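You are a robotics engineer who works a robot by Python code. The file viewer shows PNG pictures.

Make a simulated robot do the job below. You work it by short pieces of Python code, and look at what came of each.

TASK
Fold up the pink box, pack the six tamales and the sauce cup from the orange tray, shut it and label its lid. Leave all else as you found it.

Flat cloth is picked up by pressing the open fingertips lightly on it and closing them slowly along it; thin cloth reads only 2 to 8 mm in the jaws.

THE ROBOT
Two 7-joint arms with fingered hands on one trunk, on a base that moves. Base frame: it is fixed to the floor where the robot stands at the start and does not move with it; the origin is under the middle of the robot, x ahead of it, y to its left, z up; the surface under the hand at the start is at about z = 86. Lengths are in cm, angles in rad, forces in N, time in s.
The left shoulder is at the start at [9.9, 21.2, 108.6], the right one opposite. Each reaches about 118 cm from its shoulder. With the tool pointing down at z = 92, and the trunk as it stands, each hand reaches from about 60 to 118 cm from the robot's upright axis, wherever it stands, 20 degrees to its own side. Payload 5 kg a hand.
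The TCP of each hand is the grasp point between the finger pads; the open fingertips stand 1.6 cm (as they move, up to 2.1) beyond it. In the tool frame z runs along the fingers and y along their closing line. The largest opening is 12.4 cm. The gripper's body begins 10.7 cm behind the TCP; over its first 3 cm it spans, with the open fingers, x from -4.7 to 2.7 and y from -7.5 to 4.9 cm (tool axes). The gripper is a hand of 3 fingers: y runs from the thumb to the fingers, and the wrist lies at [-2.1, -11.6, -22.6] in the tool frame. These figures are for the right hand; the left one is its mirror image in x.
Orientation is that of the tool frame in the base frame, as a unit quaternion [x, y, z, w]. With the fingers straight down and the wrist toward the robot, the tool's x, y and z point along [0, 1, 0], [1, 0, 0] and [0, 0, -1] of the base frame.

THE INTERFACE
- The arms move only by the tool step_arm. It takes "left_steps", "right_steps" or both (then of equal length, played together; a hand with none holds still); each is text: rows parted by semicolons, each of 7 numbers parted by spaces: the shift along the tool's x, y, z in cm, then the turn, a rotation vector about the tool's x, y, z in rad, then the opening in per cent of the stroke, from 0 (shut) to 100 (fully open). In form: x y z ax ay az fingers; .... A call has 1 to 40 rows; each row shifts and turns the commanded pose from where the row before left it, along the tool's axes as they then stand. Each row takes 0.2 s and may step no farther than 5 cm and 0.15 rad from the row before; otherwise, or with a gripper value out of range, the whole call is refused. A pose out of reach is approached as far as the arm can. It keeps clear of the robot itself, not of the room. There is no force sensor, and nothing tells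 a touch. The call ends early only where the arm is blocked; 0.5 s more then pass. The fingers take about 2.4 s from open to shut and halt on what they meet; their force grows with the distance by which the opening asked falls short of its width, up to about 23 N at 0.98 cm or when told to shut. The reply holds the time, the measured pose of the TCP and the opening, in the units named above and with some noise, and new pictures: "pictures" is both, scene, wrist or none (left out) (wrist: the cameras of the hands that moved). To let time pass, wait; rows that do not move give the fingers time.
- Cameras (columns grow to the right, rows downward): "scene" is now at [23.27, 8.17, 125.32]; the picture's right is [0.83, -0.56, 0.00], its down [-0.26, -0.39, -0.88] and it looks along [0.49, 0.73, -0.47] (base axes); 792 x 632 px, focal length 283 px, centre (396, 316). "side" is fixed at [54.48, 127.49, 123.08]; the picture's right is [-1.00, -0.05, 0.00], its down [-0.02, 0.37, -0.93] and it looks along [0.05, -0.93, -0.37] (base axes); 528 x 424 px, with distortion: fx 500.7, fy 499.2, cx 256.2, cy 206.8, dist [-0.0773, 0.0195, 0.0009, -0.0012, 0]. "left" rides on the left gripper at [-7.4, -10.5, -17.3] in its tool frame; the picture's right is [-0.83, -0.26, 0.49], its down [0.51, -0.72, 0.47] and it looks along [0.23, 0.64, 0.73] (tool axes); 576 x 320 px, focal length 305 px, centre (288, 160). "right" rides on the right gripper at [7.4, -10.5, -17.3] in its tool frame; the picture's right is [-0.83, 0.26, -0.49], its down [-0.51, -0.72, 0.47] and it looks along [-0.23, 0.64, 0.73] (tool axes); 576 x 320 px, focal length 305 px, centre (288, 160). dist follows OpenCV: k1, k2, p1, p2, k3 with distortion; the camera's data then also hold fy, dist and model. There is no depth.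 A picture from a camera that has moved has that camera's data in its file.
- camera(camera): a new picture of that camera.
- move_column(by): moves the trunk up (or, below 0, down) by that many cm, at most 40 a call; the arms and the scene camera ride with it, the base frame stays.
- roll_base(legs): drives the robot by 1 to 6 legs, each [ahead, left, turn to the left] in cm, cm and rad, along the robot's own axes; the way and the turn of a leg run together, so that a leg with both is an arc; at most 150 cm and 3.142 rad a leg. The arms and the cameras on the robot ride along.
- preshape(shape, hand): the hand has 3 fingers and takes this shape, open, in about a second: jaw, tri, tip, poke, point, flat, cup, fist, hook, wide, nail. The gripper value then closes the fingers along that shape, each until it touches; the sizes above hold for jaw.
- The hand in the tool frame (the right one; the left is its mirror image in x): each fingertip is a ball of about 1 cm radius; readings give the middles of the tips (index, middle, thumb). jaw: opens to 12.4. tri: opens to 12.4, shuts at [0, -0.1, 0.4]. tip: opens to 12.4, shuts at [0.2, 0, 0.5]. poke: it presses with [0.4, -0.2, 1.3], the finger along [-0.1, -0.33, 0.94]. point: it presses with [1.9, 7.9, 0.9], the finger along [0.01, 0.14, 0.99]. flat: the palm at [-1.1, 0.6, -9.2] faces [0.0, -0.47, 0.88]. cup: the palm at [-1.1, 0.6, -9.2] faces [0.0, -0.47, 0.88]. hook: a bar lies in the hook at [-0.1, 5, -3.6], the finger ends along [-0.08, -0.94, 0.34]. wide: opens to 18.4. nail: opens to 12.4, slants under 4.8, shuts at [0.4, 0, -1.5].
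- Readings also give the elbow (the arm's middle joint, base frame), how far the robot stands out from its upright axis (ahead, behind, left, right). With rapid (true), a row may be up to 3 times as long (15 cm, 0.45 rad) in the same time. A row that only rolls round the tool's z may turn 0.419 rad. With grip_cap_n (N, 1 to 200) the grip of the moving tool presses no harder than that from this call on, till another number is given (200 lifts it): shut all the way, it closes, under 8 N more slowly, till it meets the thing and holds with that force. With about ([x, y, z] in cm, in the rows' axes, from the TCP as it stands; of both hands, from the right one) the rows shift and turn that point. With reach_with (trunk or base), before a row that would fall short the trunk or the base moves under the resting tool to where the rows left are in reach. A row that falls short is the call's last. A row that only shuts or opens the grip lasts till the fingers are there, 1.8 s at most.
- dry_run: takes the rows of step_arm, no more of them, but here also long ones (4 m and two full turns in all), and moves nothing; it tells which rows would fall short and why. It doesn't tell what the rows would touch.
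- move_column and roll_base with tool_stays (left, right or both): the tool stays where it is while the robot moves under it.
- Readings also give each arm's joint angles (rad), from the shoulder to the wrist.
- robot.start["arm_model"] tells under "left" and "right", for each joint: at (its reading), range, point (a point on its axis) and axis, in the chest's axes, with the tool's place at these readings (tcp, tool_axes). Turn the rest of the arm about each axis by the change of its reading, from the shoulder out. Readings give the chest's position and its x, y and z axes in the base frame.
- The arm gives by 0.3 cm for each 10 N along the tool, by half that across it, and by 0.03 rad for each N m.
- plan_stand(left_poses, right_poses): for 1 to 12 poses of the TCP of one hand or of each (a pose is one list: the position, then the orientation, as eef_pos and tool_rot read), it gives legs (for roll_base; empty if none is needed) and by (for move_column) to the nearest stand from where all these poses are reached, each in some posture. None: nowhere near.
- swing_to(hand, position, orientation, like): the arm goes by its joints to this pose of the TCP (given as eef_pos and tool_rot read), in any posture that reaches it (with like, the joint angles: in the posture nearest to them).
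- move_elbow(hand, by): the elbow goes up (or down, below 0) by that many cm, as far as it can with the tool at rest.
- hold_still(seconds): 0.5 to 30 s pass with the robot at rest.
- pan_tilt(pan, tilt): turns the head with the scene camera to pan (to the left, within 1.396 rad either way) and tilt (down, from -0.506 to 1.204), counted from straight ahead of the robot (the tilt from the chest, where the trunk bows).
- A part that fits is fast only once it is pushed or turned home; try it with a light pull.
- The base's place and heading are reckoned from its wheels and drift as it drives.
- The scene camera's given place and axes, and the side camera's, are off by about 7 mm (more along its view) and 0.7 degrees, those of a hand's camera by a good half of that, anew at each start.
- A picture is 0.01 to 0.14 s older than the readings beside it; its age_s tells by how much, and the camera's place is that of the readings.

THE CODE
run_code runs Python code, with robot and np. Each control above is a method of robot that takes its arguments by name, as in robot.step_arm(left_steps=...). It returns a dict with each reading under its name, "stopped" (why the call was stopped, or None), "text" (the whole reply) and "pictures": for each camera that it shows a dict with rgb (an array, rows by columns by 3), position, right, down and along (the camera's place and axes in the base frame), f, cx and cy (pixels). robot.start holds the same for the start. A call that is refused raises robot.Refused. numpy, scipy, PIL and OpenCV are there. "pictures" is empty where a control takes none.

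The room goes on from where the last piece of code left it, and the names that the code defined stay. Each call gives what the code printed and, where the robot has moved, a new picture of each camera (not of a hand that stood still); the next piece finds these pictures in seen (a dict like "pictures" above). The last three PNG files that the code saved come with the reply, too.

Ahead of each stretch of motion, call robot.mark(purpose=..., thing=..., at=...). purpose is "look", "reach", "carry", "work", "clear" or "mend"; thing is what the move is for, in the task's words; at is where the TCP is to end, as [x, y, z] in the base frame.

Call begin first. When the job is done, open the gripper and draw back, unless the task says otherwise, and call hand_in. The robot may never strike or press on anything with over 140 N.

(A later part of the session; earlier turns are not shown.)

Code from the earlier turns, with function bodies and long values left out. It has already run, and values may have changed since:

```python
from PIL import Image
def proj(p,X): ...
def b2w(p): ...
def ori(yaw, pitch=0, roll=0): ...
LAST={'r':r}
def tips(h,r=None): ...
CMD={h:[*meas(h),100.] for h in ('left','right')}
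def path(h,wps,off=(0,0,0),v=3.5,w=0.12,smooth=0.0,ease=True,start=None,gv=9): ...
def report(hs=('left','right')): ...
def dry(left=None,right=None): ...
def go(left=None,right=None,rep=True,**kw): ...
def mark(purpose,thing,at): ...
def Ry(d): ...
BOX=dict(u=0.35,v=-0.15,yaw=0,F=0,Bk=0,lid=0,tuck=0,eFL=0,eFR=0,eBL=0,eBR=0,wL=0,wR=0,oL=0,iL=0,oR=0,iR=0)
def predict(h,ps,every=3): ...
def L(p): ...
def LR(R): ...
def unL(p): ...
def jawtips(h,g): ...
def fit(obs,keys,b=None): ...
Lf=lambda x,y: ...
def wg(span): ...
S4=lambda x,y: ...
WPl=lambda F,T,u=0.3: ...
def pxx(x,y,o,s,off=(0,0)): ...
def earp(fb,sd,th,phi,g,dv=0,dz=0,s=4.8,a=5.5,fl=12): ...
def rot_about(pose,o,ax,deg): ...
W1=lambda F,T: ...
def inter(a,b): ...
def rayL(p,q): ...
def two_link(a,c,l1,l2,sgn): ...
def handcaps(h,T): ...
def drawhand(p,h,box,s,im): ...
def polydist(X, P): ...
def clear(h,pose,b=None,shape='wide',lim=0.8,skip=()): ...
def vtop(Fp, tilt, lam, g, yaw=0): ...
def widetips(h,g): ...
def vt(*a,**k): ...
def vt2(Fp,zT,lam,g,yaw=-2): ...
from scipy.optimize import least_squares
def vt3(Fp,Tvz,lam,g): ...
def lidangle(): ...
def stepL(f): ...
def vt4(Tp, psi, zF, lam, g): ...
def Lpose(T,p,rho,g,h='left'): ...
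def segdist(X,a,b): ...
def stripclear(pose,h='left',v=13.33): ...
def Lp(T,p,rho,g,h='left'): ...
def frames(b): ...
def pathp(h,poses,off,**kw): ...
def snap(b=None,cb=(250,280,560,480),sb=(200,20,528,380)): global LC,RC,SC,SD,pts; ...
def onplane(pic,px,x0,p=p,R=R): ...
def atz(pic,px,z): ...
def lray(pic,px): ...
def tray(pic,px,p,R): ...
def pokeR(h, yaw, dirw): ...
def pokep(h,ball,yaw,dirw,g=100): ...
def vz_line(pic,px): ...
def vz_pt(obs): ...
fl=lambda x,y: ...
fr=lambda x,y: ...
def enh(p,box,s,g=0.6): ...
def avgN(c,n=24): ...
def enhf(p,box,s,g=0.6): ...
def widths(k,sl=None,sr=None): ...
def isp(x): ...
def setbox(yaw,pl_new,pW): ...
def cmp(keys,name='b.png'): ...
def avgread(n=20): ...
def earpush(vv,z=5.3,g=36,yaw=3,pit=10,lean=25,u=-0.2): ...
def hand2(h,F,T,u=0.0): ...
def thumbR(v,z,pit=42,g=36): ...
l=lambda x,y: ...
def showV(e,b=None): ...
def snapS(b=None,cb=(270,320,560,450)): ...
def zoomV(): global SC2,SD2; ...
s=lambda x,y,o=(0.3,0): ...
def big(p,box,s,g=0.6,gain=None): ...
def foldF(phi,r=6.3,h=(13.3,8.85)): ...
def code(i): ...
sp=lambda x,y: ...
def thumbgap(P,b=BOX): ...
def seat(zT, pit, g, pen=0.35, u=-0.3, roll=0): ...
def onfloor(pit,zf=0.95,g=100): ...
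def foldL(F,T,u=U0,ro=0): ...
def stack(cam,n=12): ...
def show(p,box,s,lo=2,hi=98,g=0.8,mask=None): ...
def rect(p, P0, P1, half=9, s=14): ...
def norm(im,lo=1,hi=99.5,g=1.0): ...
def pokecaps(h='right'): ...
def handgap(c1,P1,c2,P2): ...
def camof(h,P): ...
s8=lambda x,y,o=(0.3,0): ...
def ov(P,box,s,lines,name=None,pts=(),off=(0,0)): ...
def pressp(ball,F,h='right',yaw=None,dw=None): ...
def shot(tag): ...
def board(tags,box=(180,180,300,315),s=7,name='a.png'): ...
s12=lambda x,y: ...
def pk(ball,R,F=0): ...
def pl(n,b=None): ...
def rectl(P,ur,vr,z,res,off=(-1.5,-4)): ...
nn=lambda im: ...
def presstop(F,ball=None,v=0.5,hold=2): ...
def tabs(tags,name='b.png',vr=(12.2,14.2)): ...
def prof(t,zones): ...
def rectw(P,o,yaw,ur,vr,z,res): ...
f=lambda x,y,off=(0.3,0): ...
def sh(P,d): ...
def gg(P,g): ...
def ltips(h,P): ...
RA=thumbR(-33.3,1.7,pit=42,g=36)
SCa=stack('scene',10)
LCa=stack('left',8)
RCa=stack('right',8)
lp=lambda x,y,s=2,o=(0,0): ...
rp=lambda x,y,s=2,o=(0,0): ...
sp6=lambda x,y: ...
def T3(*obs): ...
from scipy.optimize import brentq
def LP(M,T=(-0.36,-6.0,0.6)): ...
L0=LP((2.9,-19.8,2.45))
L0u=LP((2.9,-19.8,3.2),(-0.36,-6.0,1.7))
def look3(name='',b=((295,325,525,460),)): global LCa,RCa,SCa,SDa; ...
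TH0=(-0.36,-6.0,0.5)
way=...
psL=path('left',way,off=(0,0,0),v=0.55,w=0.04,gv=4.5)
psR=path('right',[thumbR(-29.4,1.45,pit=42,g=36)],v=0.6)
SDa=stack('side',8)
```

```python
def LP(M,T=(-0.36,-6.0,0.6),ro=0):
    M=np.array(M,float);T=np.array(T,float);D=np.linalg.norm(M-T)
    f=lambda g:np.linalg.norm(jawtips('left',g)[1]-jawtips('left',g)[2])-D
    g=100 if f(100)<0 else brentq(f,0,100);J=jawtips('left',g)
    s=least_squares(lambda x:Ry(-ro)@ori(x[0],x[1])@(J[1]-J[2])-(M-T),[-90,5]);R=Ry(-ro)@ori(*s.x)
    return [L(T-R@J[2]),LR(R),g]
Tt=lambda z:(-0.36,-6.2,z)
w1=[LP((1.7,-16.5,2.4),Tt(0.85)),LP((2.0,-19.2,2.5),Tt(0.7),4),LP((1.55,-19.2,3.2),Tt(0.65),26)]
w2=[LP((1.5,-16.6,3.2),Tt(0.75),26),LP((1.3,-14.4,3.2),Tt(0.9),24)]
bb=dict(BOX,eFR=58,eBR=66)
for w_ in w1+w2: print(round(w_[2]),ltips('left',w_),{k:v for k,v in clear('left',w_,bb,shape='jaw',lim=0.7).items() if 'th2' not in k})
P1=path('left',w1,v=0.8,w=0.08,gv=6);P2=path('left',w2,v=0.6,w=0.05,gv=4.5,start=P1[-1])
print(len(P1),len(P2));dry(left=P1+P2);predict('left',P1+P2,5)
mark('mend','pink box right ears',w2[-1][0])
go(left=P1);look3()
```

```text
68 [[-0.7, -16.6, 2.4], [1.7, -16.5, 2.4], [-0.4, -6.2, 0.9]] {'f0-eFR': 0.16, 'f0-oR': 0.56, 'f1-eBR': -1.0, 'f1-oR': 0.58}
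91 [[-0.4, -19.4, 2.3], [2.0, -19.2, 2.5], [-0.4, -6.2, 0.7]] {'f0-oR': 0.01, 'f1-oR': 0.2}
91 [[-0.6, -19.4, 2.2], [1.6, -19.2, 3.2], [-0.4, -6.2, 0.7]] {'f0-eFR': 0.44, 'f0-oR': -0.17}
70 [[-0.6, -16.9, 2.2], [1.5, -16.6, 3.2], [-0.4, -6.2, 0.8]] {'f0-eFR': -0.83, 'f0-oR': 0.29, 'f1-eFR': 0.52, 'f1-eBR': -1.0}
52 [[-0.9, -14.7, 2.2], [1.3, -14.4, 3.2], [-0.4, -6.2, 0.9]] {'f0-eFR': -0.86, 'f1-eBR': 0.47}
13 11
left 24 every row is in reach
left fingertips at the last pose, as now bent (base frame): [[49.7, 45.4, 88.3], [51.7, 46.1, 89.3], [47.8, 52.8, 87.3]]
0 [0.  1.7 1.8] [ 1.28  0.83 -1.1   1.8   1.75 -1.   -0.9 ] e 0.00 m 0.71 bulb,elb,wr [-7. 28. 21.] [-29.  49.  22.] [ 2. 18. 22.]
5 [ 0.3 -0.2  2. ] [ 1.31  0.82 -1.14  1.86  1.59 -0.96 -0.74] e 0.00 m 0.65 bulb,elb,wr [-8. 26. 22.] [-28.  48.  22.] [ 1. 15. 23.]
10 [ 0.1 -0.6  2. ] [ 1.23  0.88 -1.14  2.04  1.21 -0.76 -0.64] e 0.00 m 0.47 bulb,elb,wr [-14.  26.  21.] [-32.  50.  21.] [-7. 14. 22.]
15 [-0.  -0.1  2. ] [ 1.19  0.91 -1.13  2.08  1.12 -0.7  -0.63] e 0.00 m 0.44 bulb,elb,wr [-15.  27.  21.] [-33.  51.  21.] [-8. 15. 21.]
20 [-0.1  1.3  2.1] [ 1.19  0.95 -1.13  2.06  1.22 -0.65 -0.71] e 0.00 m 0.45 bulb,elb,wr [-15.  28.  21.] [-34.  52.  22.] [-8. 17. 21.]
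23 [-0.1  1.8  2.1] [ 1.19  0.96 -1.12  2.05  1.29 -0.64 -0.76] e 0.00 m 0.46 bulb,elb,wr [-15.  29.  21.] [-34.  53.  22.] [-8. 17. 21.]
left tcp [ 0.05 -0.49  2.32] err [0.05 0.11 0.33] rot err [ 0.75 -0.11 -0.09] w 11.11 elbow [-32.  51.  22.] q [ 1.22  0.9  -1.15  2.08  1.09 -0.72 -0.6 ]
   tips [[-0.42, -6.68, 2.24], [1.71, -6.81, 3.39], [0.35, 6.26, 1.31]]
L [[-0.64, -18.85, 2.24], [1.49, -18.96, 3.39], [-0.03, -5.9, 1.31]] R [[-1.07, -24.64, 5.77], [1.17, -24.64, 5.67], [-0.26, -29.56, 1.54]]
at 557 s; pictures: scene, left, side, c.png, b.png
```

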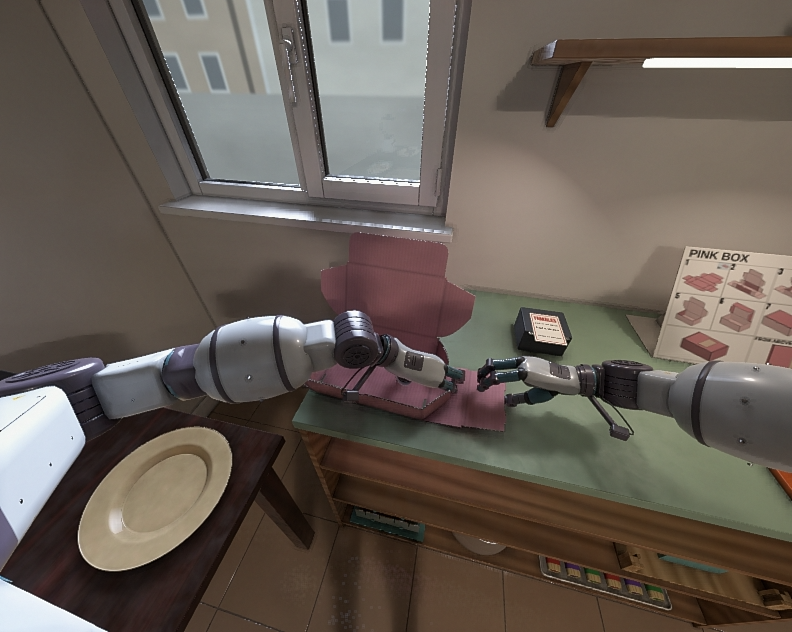

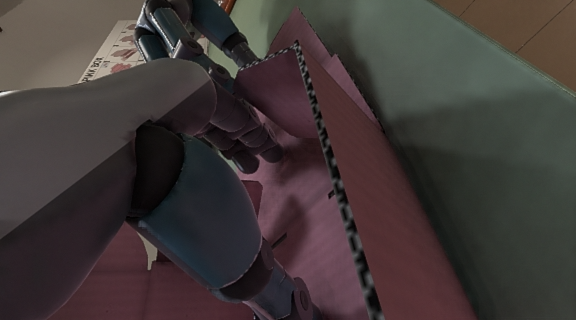

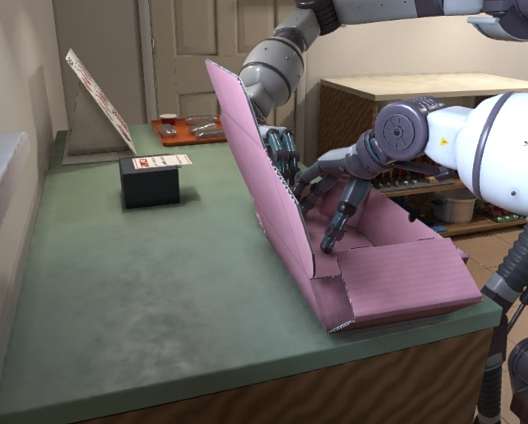

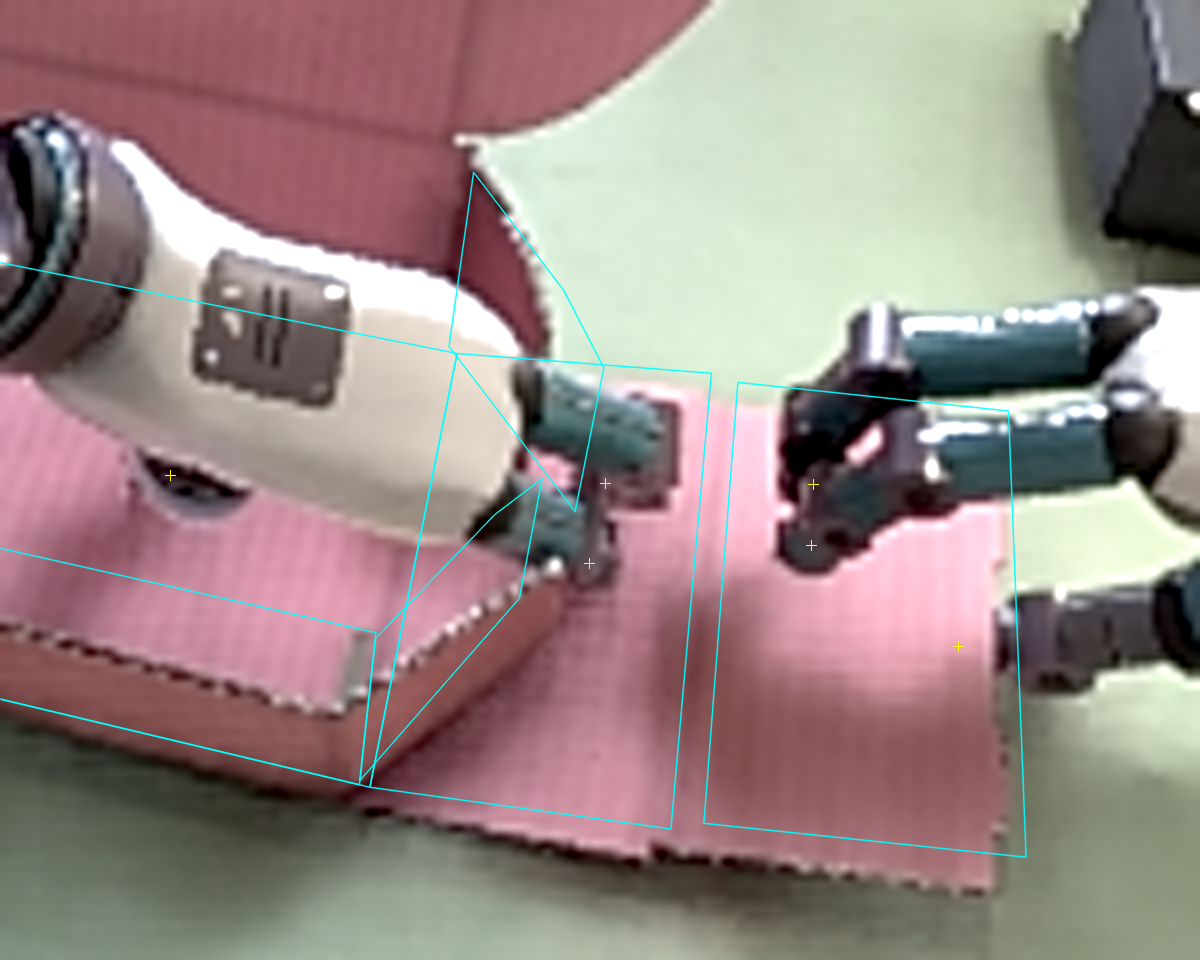

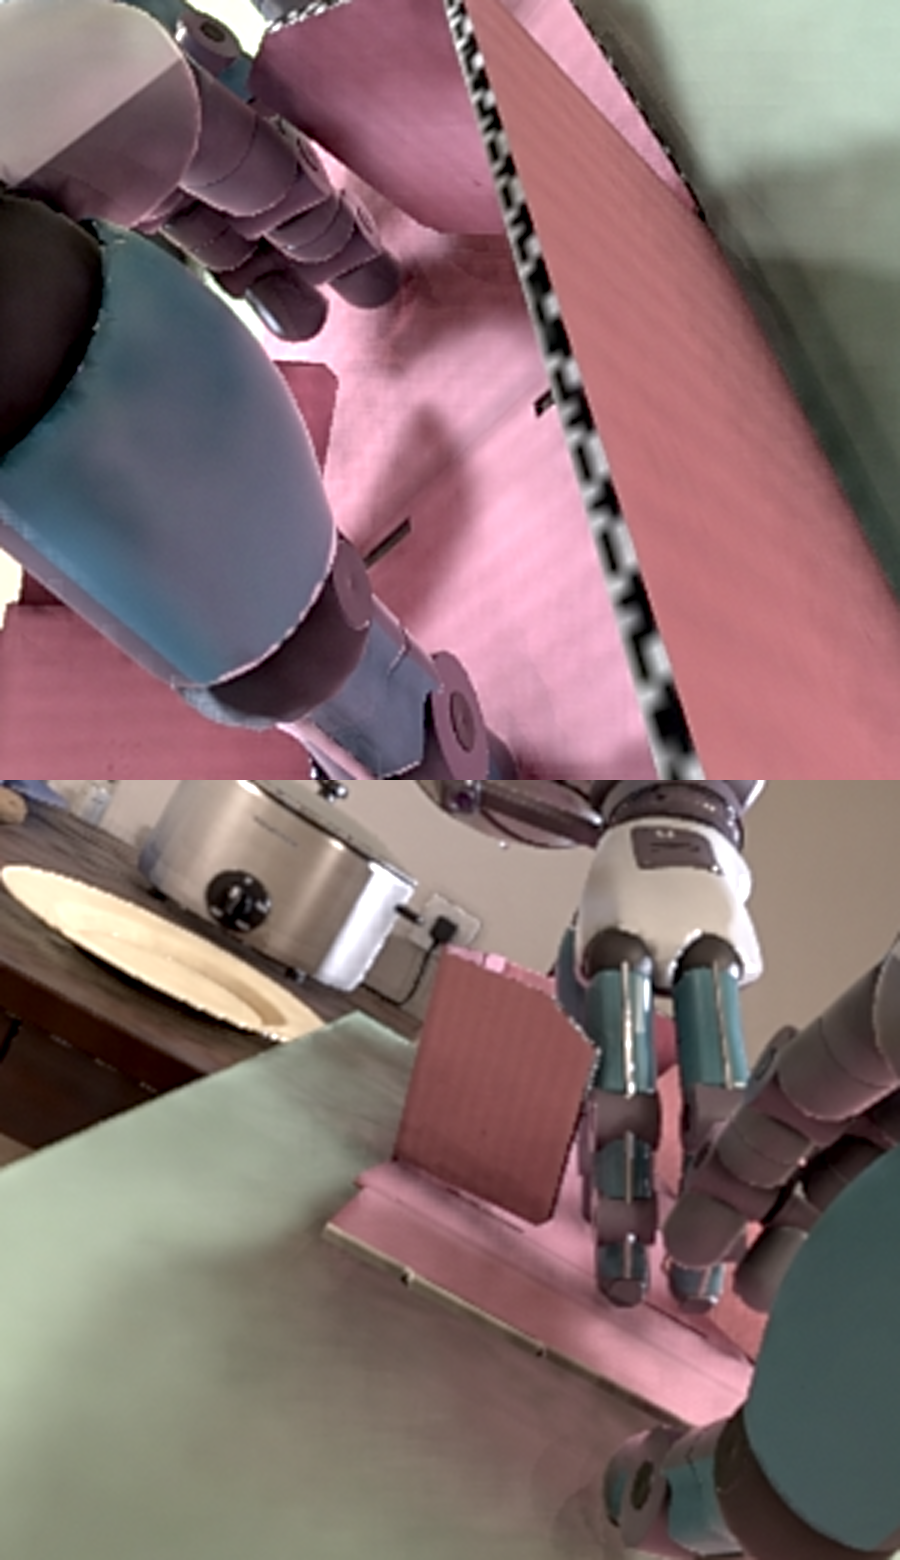

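```python
SDa=stack('side',8);SCa=stack('scene',8)
Image.fromarray(show(SDa,(190,40,520,360),4,hi=99)).save('a.png')
Image.fromarray(show(SCa,(290,225,530,450),5,hi=99)).save('b.png')
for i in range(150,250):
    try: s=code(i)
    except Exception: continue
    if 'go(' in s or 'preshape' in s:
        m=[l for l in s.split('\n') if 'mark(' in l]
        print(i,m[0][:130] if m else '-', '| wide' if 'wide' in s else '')
```

```text
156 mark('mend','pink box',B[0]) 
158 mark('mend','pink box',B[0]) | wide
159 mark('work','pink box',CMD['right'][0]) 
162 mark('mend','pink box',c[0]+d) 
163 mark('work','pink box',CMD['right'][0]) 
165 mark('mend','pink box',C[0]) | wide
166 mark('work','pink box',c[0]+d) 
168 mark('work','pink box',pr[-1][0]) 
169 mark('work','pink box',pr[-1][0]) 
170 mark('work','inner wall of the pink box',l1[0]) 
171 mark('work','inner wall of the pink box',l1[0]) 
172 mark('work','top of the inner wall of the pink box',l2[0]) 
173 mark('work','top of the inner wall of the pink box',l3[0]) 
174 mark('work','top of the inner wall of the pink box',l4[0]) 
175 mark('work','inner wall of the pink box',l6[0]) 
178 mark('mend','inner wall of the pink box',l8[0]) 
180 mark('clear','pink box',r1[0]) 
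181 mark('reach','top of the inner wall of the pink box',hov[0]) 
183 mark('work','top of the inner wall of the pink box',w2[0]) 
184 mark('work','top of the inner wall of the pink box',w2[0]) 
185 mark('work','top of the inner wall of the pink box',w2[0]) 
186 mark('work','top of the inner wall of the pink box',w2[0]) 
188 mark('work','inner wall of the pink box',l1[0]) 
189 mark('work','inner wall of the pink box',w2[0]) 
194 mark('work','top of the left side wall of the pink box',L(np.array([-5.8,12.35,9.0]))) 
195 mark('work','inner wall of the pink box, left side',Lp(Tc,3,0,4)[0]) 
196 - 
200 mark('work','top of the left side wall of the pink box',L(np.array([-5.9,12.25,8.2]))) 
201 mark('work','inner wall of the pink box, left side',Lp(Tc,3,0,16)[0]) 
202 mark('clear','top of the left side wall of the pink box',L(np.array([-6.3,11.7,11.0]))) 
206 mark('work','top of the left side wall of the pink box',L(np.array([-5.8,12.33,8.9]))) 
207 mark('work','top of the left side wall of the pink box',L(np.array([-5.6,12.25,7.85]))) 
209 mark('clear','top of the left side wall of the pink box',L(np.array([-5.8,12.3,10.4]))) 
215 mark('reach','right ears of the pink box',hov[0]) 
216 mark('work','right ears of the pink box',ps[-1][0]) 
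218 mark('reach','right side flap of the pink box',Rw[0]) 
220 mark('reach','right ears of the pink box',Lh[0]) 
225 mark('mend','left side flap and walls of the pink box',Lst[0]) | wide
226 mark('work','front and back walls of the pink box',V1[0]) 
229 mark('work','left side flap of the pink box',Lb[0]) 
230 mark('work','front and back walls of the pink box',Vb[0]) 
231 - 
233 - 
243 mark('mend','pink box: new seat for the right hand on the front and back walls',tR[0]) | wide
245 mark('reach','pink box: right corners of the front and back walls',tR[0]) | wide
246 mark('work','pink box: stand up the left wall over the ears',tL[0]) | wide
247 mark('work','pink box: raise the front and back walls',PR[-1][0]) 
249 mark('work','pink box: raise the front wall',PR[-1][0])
at 557 s; pictures: a.png, b.png
```

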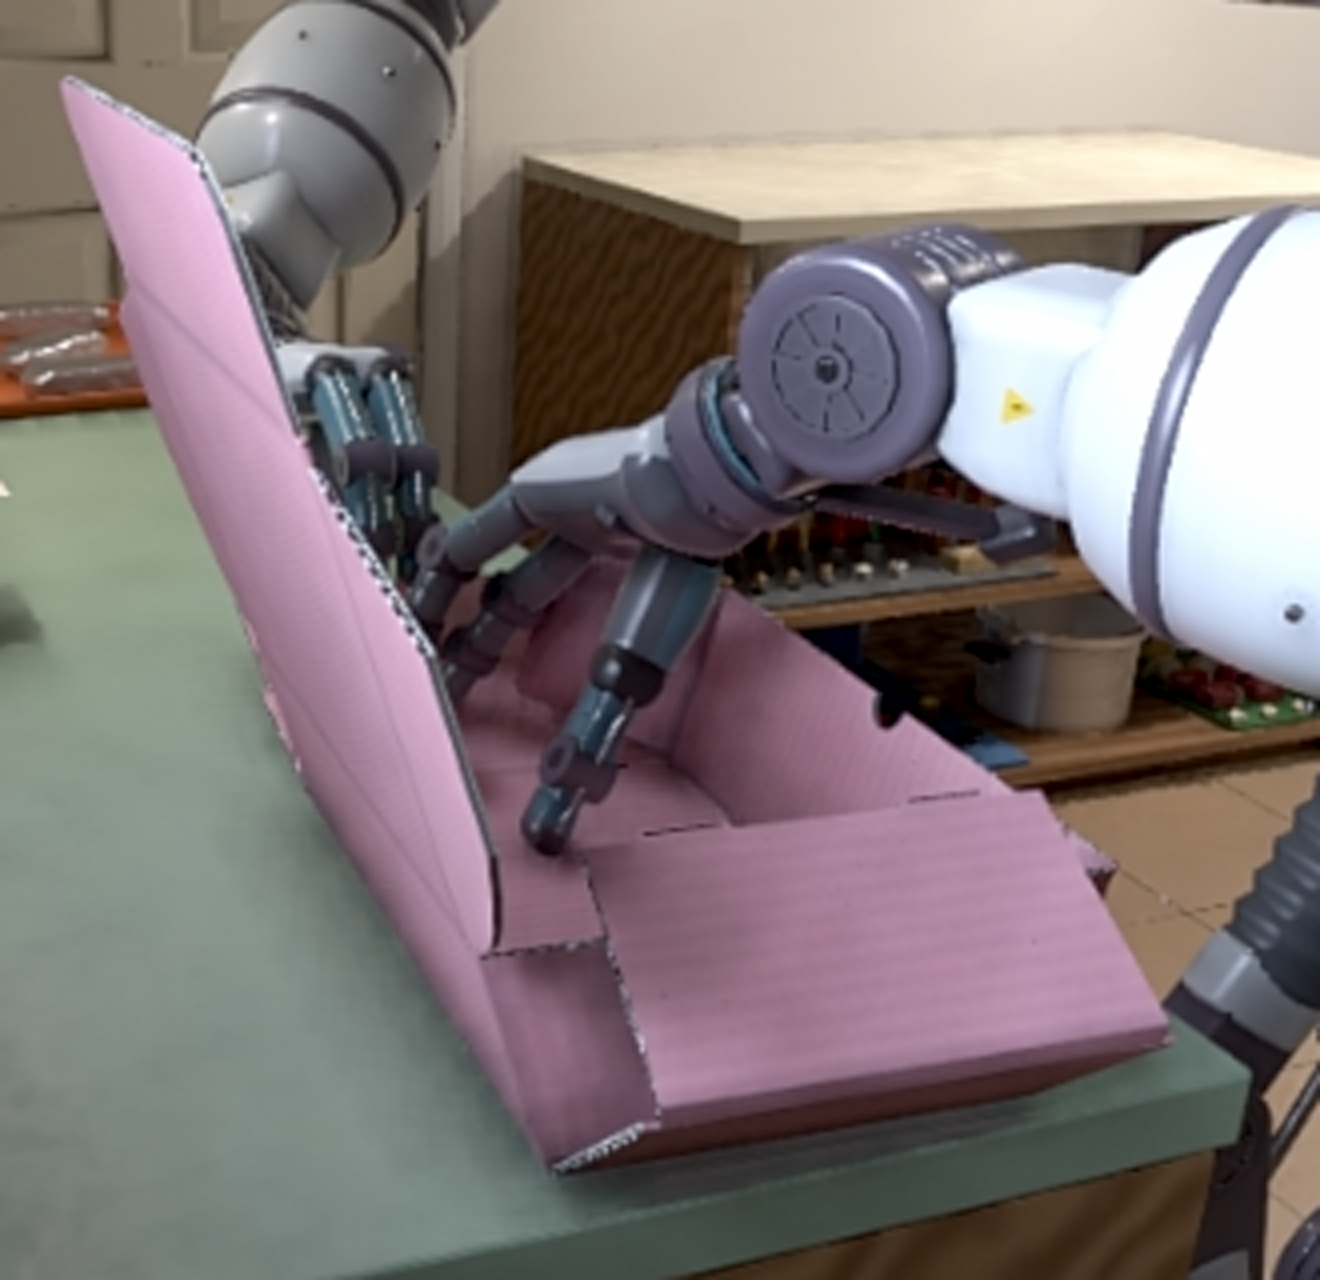

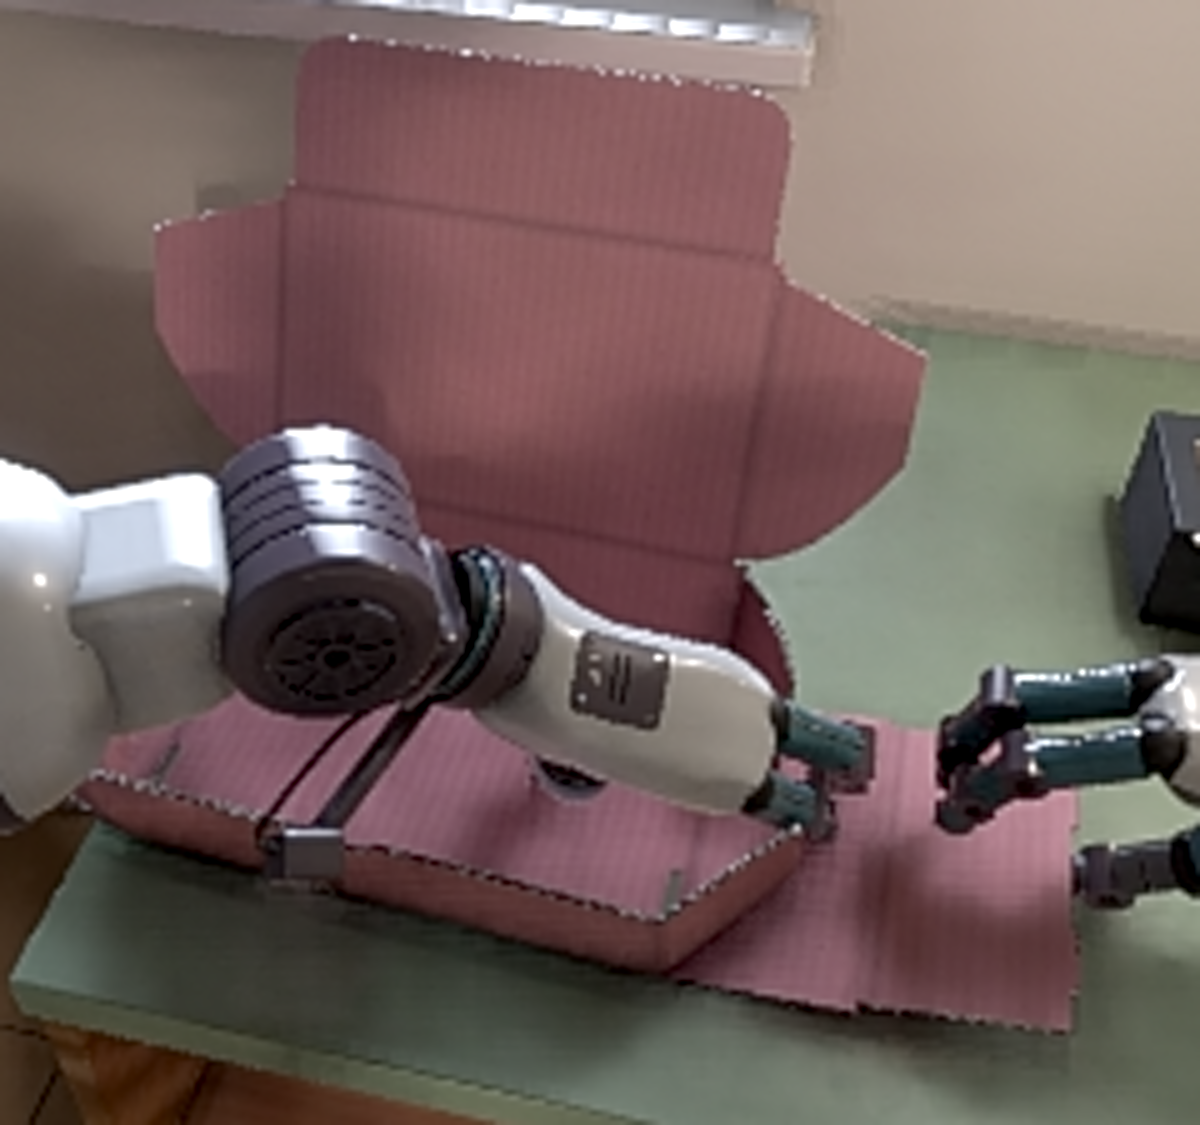

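```python
f5=lambda x,y,off=(0.3,0):pxx(x,y,(290,225),5,off)
obs=[(SCa,('F',(-8.3,-13.45)),f5(665,918)),(SCa,('floor',(-8.3,-13.75,-0.1)),f5(668,972)),(SCa,('floor',(-8.3,13.75,-0.1)),f5(128,838,(1.2,0.3))),
     (SCa,('F',(-8.3,13.45)),f5(88,775,(1.2,0.3))),(SCa,('Bk',(8.3,-13.45)),f5(745,565)),(SCa,('eFR',(-6.6,-7.7)),f5(800,832)),
     (SCa,('oR',(-8.2,-8.3)),f5(857,1012)),(SCa,('iR',(-7.6,-8.15)),f5(1070,1030)),(SCa,('lid',(16,-12.55)),f5(778,265)),(SCa,('lid',(16,12.55)),f5(292,185,(1,0.2)))]
b1=dict(BOX,F=72,Bk=72);b1.update(fit(obs,['u','v','yaw','eFR','oR','F','Bk','lid'],b1))
BOX.update(b1);BOX.update(oL=43,iL=110,eFL=66,eBL=66,eBR=64)
ov(SCa,(290,225,530,450),5,[pl(n) for n in ('eFR','eBR','F','floor','oR','iR','Bk','lid','wR','oL','iL')],name='c.png',off=(0.3,0),pts=[unL(t) for t in list(tips('left'))+list(tips('right'))])
# side camera offset from the left thumb
q=proj(SDa,b2w(tips('left')[2]));print('side thumb',q,pxx(548,825,(190,40),4))
sdoff=np.array(pxx(548,825,(190,40),4))-q
ov(SDa,(190,40,520,360),4,[pl(n) for n in ('F','floor','Bk','lid','wL','oL','iL','eBL')],name='b.png',off=sdoff)
print([unL(t).round(2) for t in tips('left')],[unL(t).round(2) for t in tips('right')]);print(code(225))
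```

```text
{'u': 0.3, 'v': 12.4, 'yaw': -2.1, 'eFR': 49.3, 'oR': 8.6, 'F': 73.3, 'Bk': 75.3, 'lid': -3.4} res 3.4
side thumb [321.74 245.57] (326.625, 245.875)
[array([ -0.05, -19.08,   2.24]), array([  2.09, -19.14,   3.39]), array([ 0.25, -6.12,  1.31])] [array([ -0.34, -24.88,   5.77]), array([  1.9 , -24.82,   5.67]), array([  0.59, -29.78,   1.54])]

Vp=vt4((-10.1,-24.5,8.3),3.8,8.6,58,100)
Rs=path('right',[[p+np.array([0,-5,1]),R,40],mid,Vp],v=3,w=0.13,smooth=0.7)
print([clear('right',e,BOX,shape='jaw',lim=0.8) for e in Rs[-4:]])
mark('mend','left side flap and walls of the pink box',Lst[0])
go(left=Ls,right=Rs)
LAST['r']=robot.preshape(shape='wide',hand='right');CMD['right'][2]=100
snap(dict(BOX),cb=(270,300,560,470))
at 557 s; pictures: c.png, b.png
```

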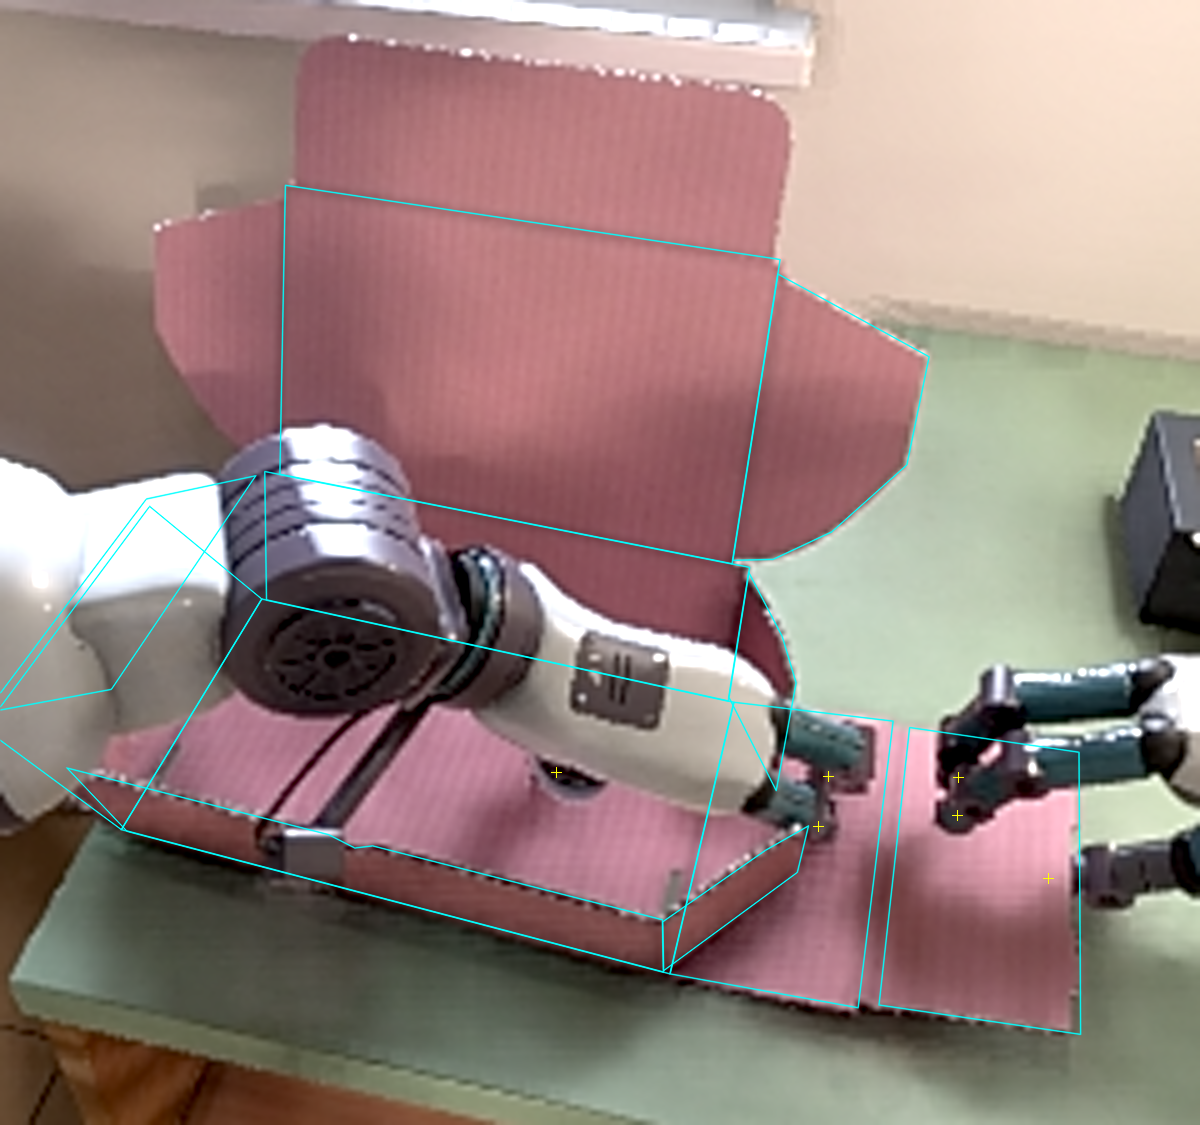

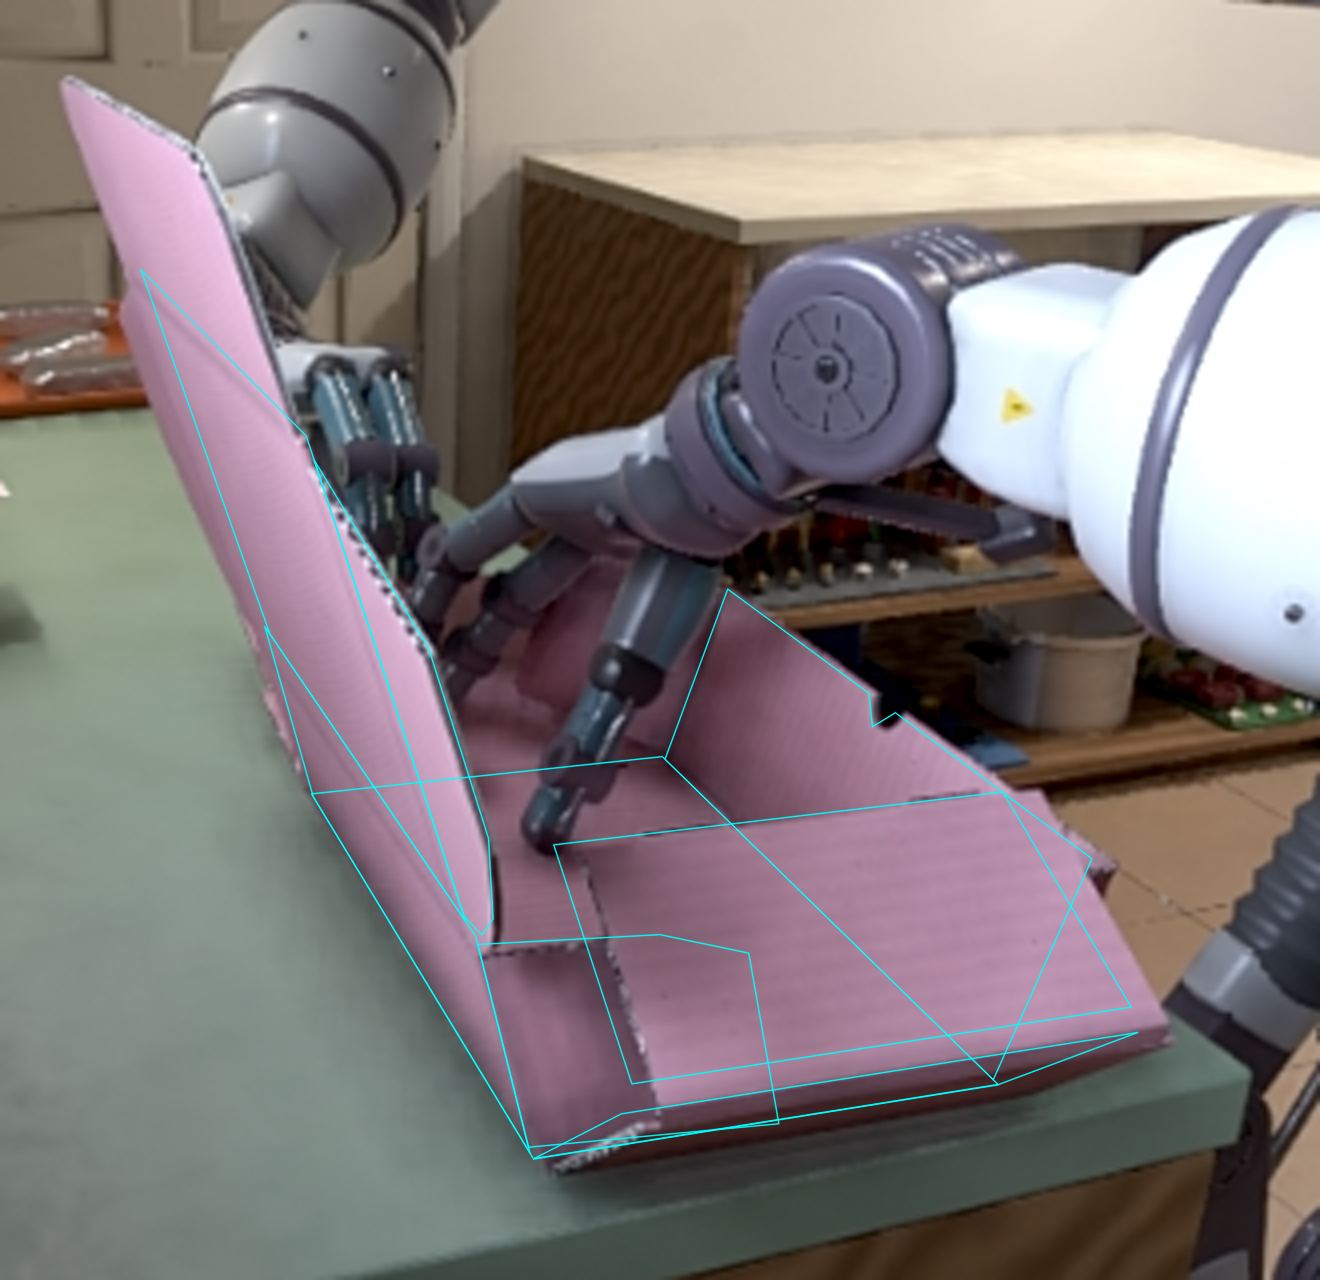

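```python
def flapT(al,r,u,d=1.05):
    a=np.radians(al);return np.array([u,-(13.75+r*np.cos(a)+d*np.sin(a)),0.15+r*np.sin(a)-d*np.cos(a)])
def RT(T,yaw,pit,g,ro=0,h='right'):
    R=ori(yaw,pit,ro);return [L(np.array(T,float)-R@jawtips(h,g)[2]),LR(R),g]
def minclear(h,P,b,ok=()):
    c=clear(h,P,b,shape='jaw',lim=4);c={k:v for k,v in c.items() if not any(k.startswith(o) for o in ok)}
    k=min(c,key=c.get) if c else None;return (c[k],k) if k else (4,None)
for al,r,u in ((14,15,-3.5),(22,13,-5.8),(32,10.5,-6.3),(50,9,-6.3),(70,9,-6.3)):
    b=dict(BOX,oR=al,iR=0,eFR=max(64,50+al*0.5),eBR=max(64,50+al*0.5));res=[]
    for yaw in (80,65,50,35):
        for pit in (40,50,60):
            for g in (40,70,100):
                P=RT(flapT(al,r,u),yaw,pit,g);m=minclear('right',P,b,ok=('th2-iR','th2-sR','th2-oR'))
                res.append((m[0],yaw,pit,g,m[1],clear('right',P,b,shape='jaw',lim=1).get('th2-iR')))
    res.sort(reverse=True);print(al,res[:7])
```

```text
14 [(-0.17, 80, 60, 40, 'th1-iR', -0.09), (-0.23, 65, 60, 40, 'th1-iR', -0.09), (-0.35, 50, 60, 40, 'th1-iR', -0.09), (-0.6, 80, 50, 40, 'th1-iR', -0.35), (-0.61, 35, 60, 40, 'th1-iR', -0.18), (-0.67, 65, 50, 40, 'th1-iR', -0.39), (-0.68, 35, 40, 100, 'th1-iR', -1.0)]
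22 [(0.13, 80, 60, 40, 'th1-iR', -0.09), (0.07, 65, 60, 40, 'th0-iR', -0.09), (-0.05, 50, 60, 40, 'th1-iR', -0.09), (-0.21, 35, 60, 40, 'th1-iR', -0.09), (-0.4, 80, 50, 40, 'th1-iR', -0.09), (-0.57, 50, 50, 40, 'th1-iR', -0.22), (-0.62, 65, 50, 40, 'th0-iR', -0.11)]
32 [(0.49, 80, 60, 40, 'th1-iR', -0.09), (0.4, 65, 60, 40, 'th1-iR', -0.09), (0.24, 50, 60, 40, 'th1-iR', -0.09), (0.05, 35, 60, 40, 'th1-iR', -0.09), (-0.11, 50, 50, 40, 'th1-iR', -0.09), (-0.22, 65, 50, 40, 'th0-iR', -0.09), (-0.29, 50, 60, 70, 'th1-iR', -0.09)]
50 [(1.08, 80, 60, 40, 'th1-iR', -0.08), (0.95, 65, 60, 40, 'th1-iR', -0.08), (0.76, 80, 50, 40, 'th1-iR', -0.08), (0.72, 50, 60, 40, 'th1-iR', -0.08), (0.64, 65, 50, 40, 'th1-iR', -0.08), (0.6, 80, 60, 70, 'th1-iR', -0.08), (0.48, 65, 60, 70, 'th1-iR', -0.08)]
70 [(1.57, 80, 60, 40, 'th1-iR', -0.08), (1.41, 65, 60, 40, 'th1-iR', -0.08), (1.35, 80, 50, 40, 'th1-iR', -0.08), (1.22, 80, 60, 70, 'th1-iR', -0.08), (1.2, 65, 50, 40, 'th1-iR', -0.08), (1.13, 50, 60, 40, 'th1-iR', -0.08), (1.08, 80, 40, 40, 'th1-iR', -0.08)]
at 557 s; pictures: none, as the robot has not moved
```

```python
u1=LP((1.9,-19.6,4.5),(0.1,-6.4,2.8),6);u2=LP((1.4,-18.8,10.9),(0,-6.4,9.6),4)
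AN=hand2('left',(-1.5,0.75),(4.2,0.8),u=0.3);AN=rot_about(AN,L((0,1.3,0.8)),LR(np.eye(3))[:,1],-8)
psL=path('left',[u1,u2,gg(sh(AN,(0,-5.5,10)),45),sh(AN,(0,0,4)),sh(AN,(0,0,1.2))],v=2.6,w=0.12,smooth=0.5,gv=9);psL+=path('left',[AN],v=0.5,start=psL[-1],ease=False)
bb=dict(BOX,eFR=60)
print(len(psL),[minclear('left',P,bb,ok=('th2-floor','th2-table','f0-oR','f0-floor','f1-floor','f0-table','f1-table')) for P in psL]);dry(left=psL)
psR=path('right',[RT(flapT(9.5,15.3,0.3,1.15),88,47,38)],v=0.6)
wR=[RT(flapT(al,r,0.3),86,p_,40) for al,r,p_ in ((15,14.8,52),(23,13,59),(33,10.7,60),(46,9.2,60),(58,9,58),(70,9,55))]
for P,al in zip(wR,(15,23,33,46,58,70)): print(minclear('right',P,dict(BOX,oR=al),ok=('th2-iR','th2-sR','th2-oR')),clear('right',P,BOX,shape='jaw',lim=4).get('wrist-table'),handgap(handcaps('right',jawtips('right',40)),P,handcaps('left',jawtips('left',AN[2])),AN))
PR=pathp('right',wR,jawtips('right',40)[2],v=1.3,w=0.06,smooth=0.4,start=psR[-1]);predict('right',psR+PR,4);dry(right=psR+PR)
```

```text
20 [(0.11, 'f0-eFR'), (0.81, 'f0-eFR'), (1.57, 'f1-eBR'), (1.64, 'f1-eBR'), (1.6, 'f1-eBR'), (1.73, 'f1-eBR'), (2.18, 'f1-eBR'), (2.09, 'f1-eBR'), (3.12, 'f1-eBR'), (4, None), (4, None), (4, None), (4, None), (4, None), (4, None), (3.38, 'th1-floor'), (2.54, 'th1-floor'), (2.14, 'th1-floor'), (1.74, 'th1-floor'), (1.34, 'th1-floor')]
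left 20 every row is in reach
left fingertips at the last pose, as now bent (base frame): [[46.2, 54.8, 86.5], [48.6, 55.3, 86.9], [43.7, 67.6, 87.1]]
(-0.48, 'th1-iR') None (17.19, 'f0/f1')
(0.14, 'th1-iR') None (16.17, 'f0/f1')
(0.54, 'th1-iR') None (13.8, 'f0/f1')
(0.98, 'th1-iR') None (11.74, 'f0/f1')
(1.27, 'th1-iR') None (10.4, 'f0/f1')
(1.49, 'th1-iR') None (8.83, 'f0/f1')
0 [  0.1 -15.    4. ] [ 1.85  0.93 -2.06  1.68  0.2   0.78  0.93] e 0.00 m 0.50 bulb,elb,wr [ -6. -47.  20.] [-26. -63.  37.] [  2. -39.  13.]
4 [ -0.3 -14.5   4.7] [ 1.77  0.96 -1.99  1.7   0.29  0.78  0.84] e 0.00 m 0.58 bulb,elb,wr [ -8. -48.  19.] [-28. -64.  35.] [ -0. -39.  11.]
8 [ -0.2 -11.8   7.7] [ 1.65  0.94 -1.87  1.7   0.43  0.85  0.72] e 0.00 m 0.69 bulb,elb,wr [ -9. -46.  16.] [-28. -64.  32.] [ -1. -37.   9.]
12 [ 0.  -7.1  9.4] [ 1.65  0.89 -1.84  1.73  0.47  0.78  0.69] e 0.00 m 0.73 bulb,elb,wr [ -8. -43.  17.] [-26. -62.  31.] [ -1. -32.  11.]
16 [ 0.2 -3.7 11.4] [ 1.73  0.86 -1.86  1.79  0.46  0.63  0.75] e 0.00 m 0.70 bulb,elb,wr [ -7. -40.  21.] [-25. -61.  34.] [ -0. -29.  15.]
right 17 every row is in reach
right fingertips at the last pose, as now bent (base frame): [[49.4, 46.3, 99.7], [51.6, 46.8, 99.7], [51.0, 42.8, 94.4]]
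at 557 s; pictures: scene, side
```

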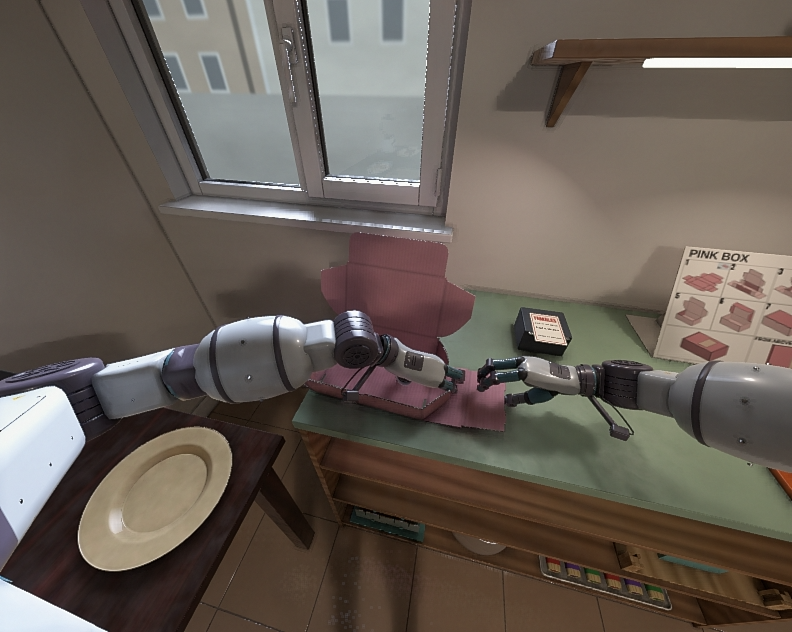

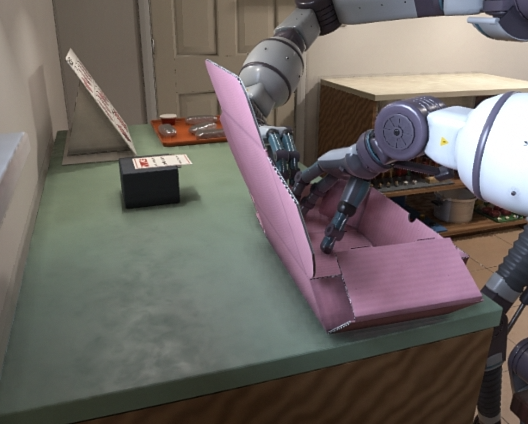

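```python
mark('mend','pink box floor',AN[0]);go(left=psL)
mark('work','pink box right flap',wR[-1][0]);go(right=psR+PR)
BOX.update(oR=70,eFR=85,eBR=85);look3()
```

```text
left tcp [ 0.46 13.44  2.03] err [ 0.2  -0.25  0.82] rot err [-0.84  0.09 -0.26] w 3.68 elbow [-33.  54.  27.] q [ 1.33  1.01 -1.14  1.87  1.66 -1.03 -0.99]
   tips [[-0.41, 10.82, 1.47], [1.85, 10.57, 1.74], [0.6, 16.32, 1.72]]
right tcp [ 0.15 -3.83 11.34] err [-0.01 -0.11 -0.05] rot err [ 0.16  0.07 -0.03] w 5.08 elbow [-24. -61.  34.] q [ 1.73  0.86 -1.86  1.79  0.46  0.64  0.75]
   tips [[-0.48, -1.4, 13.79], [1.89, -1.69, 13.82], [-0.0, -5.65, 8.25]]
L [[-0.78, -1.64, 1.46], [1.49, -1.81, 1.73], [0.04, 3.89, 1.71]] R [[-0.3, -13.81, 13.79], [2.08, -14.01, 13.82], [0.33, -18.04, 8.25]]
at 565 s; pictures: scene, right, left, side, c.png, b.png
```

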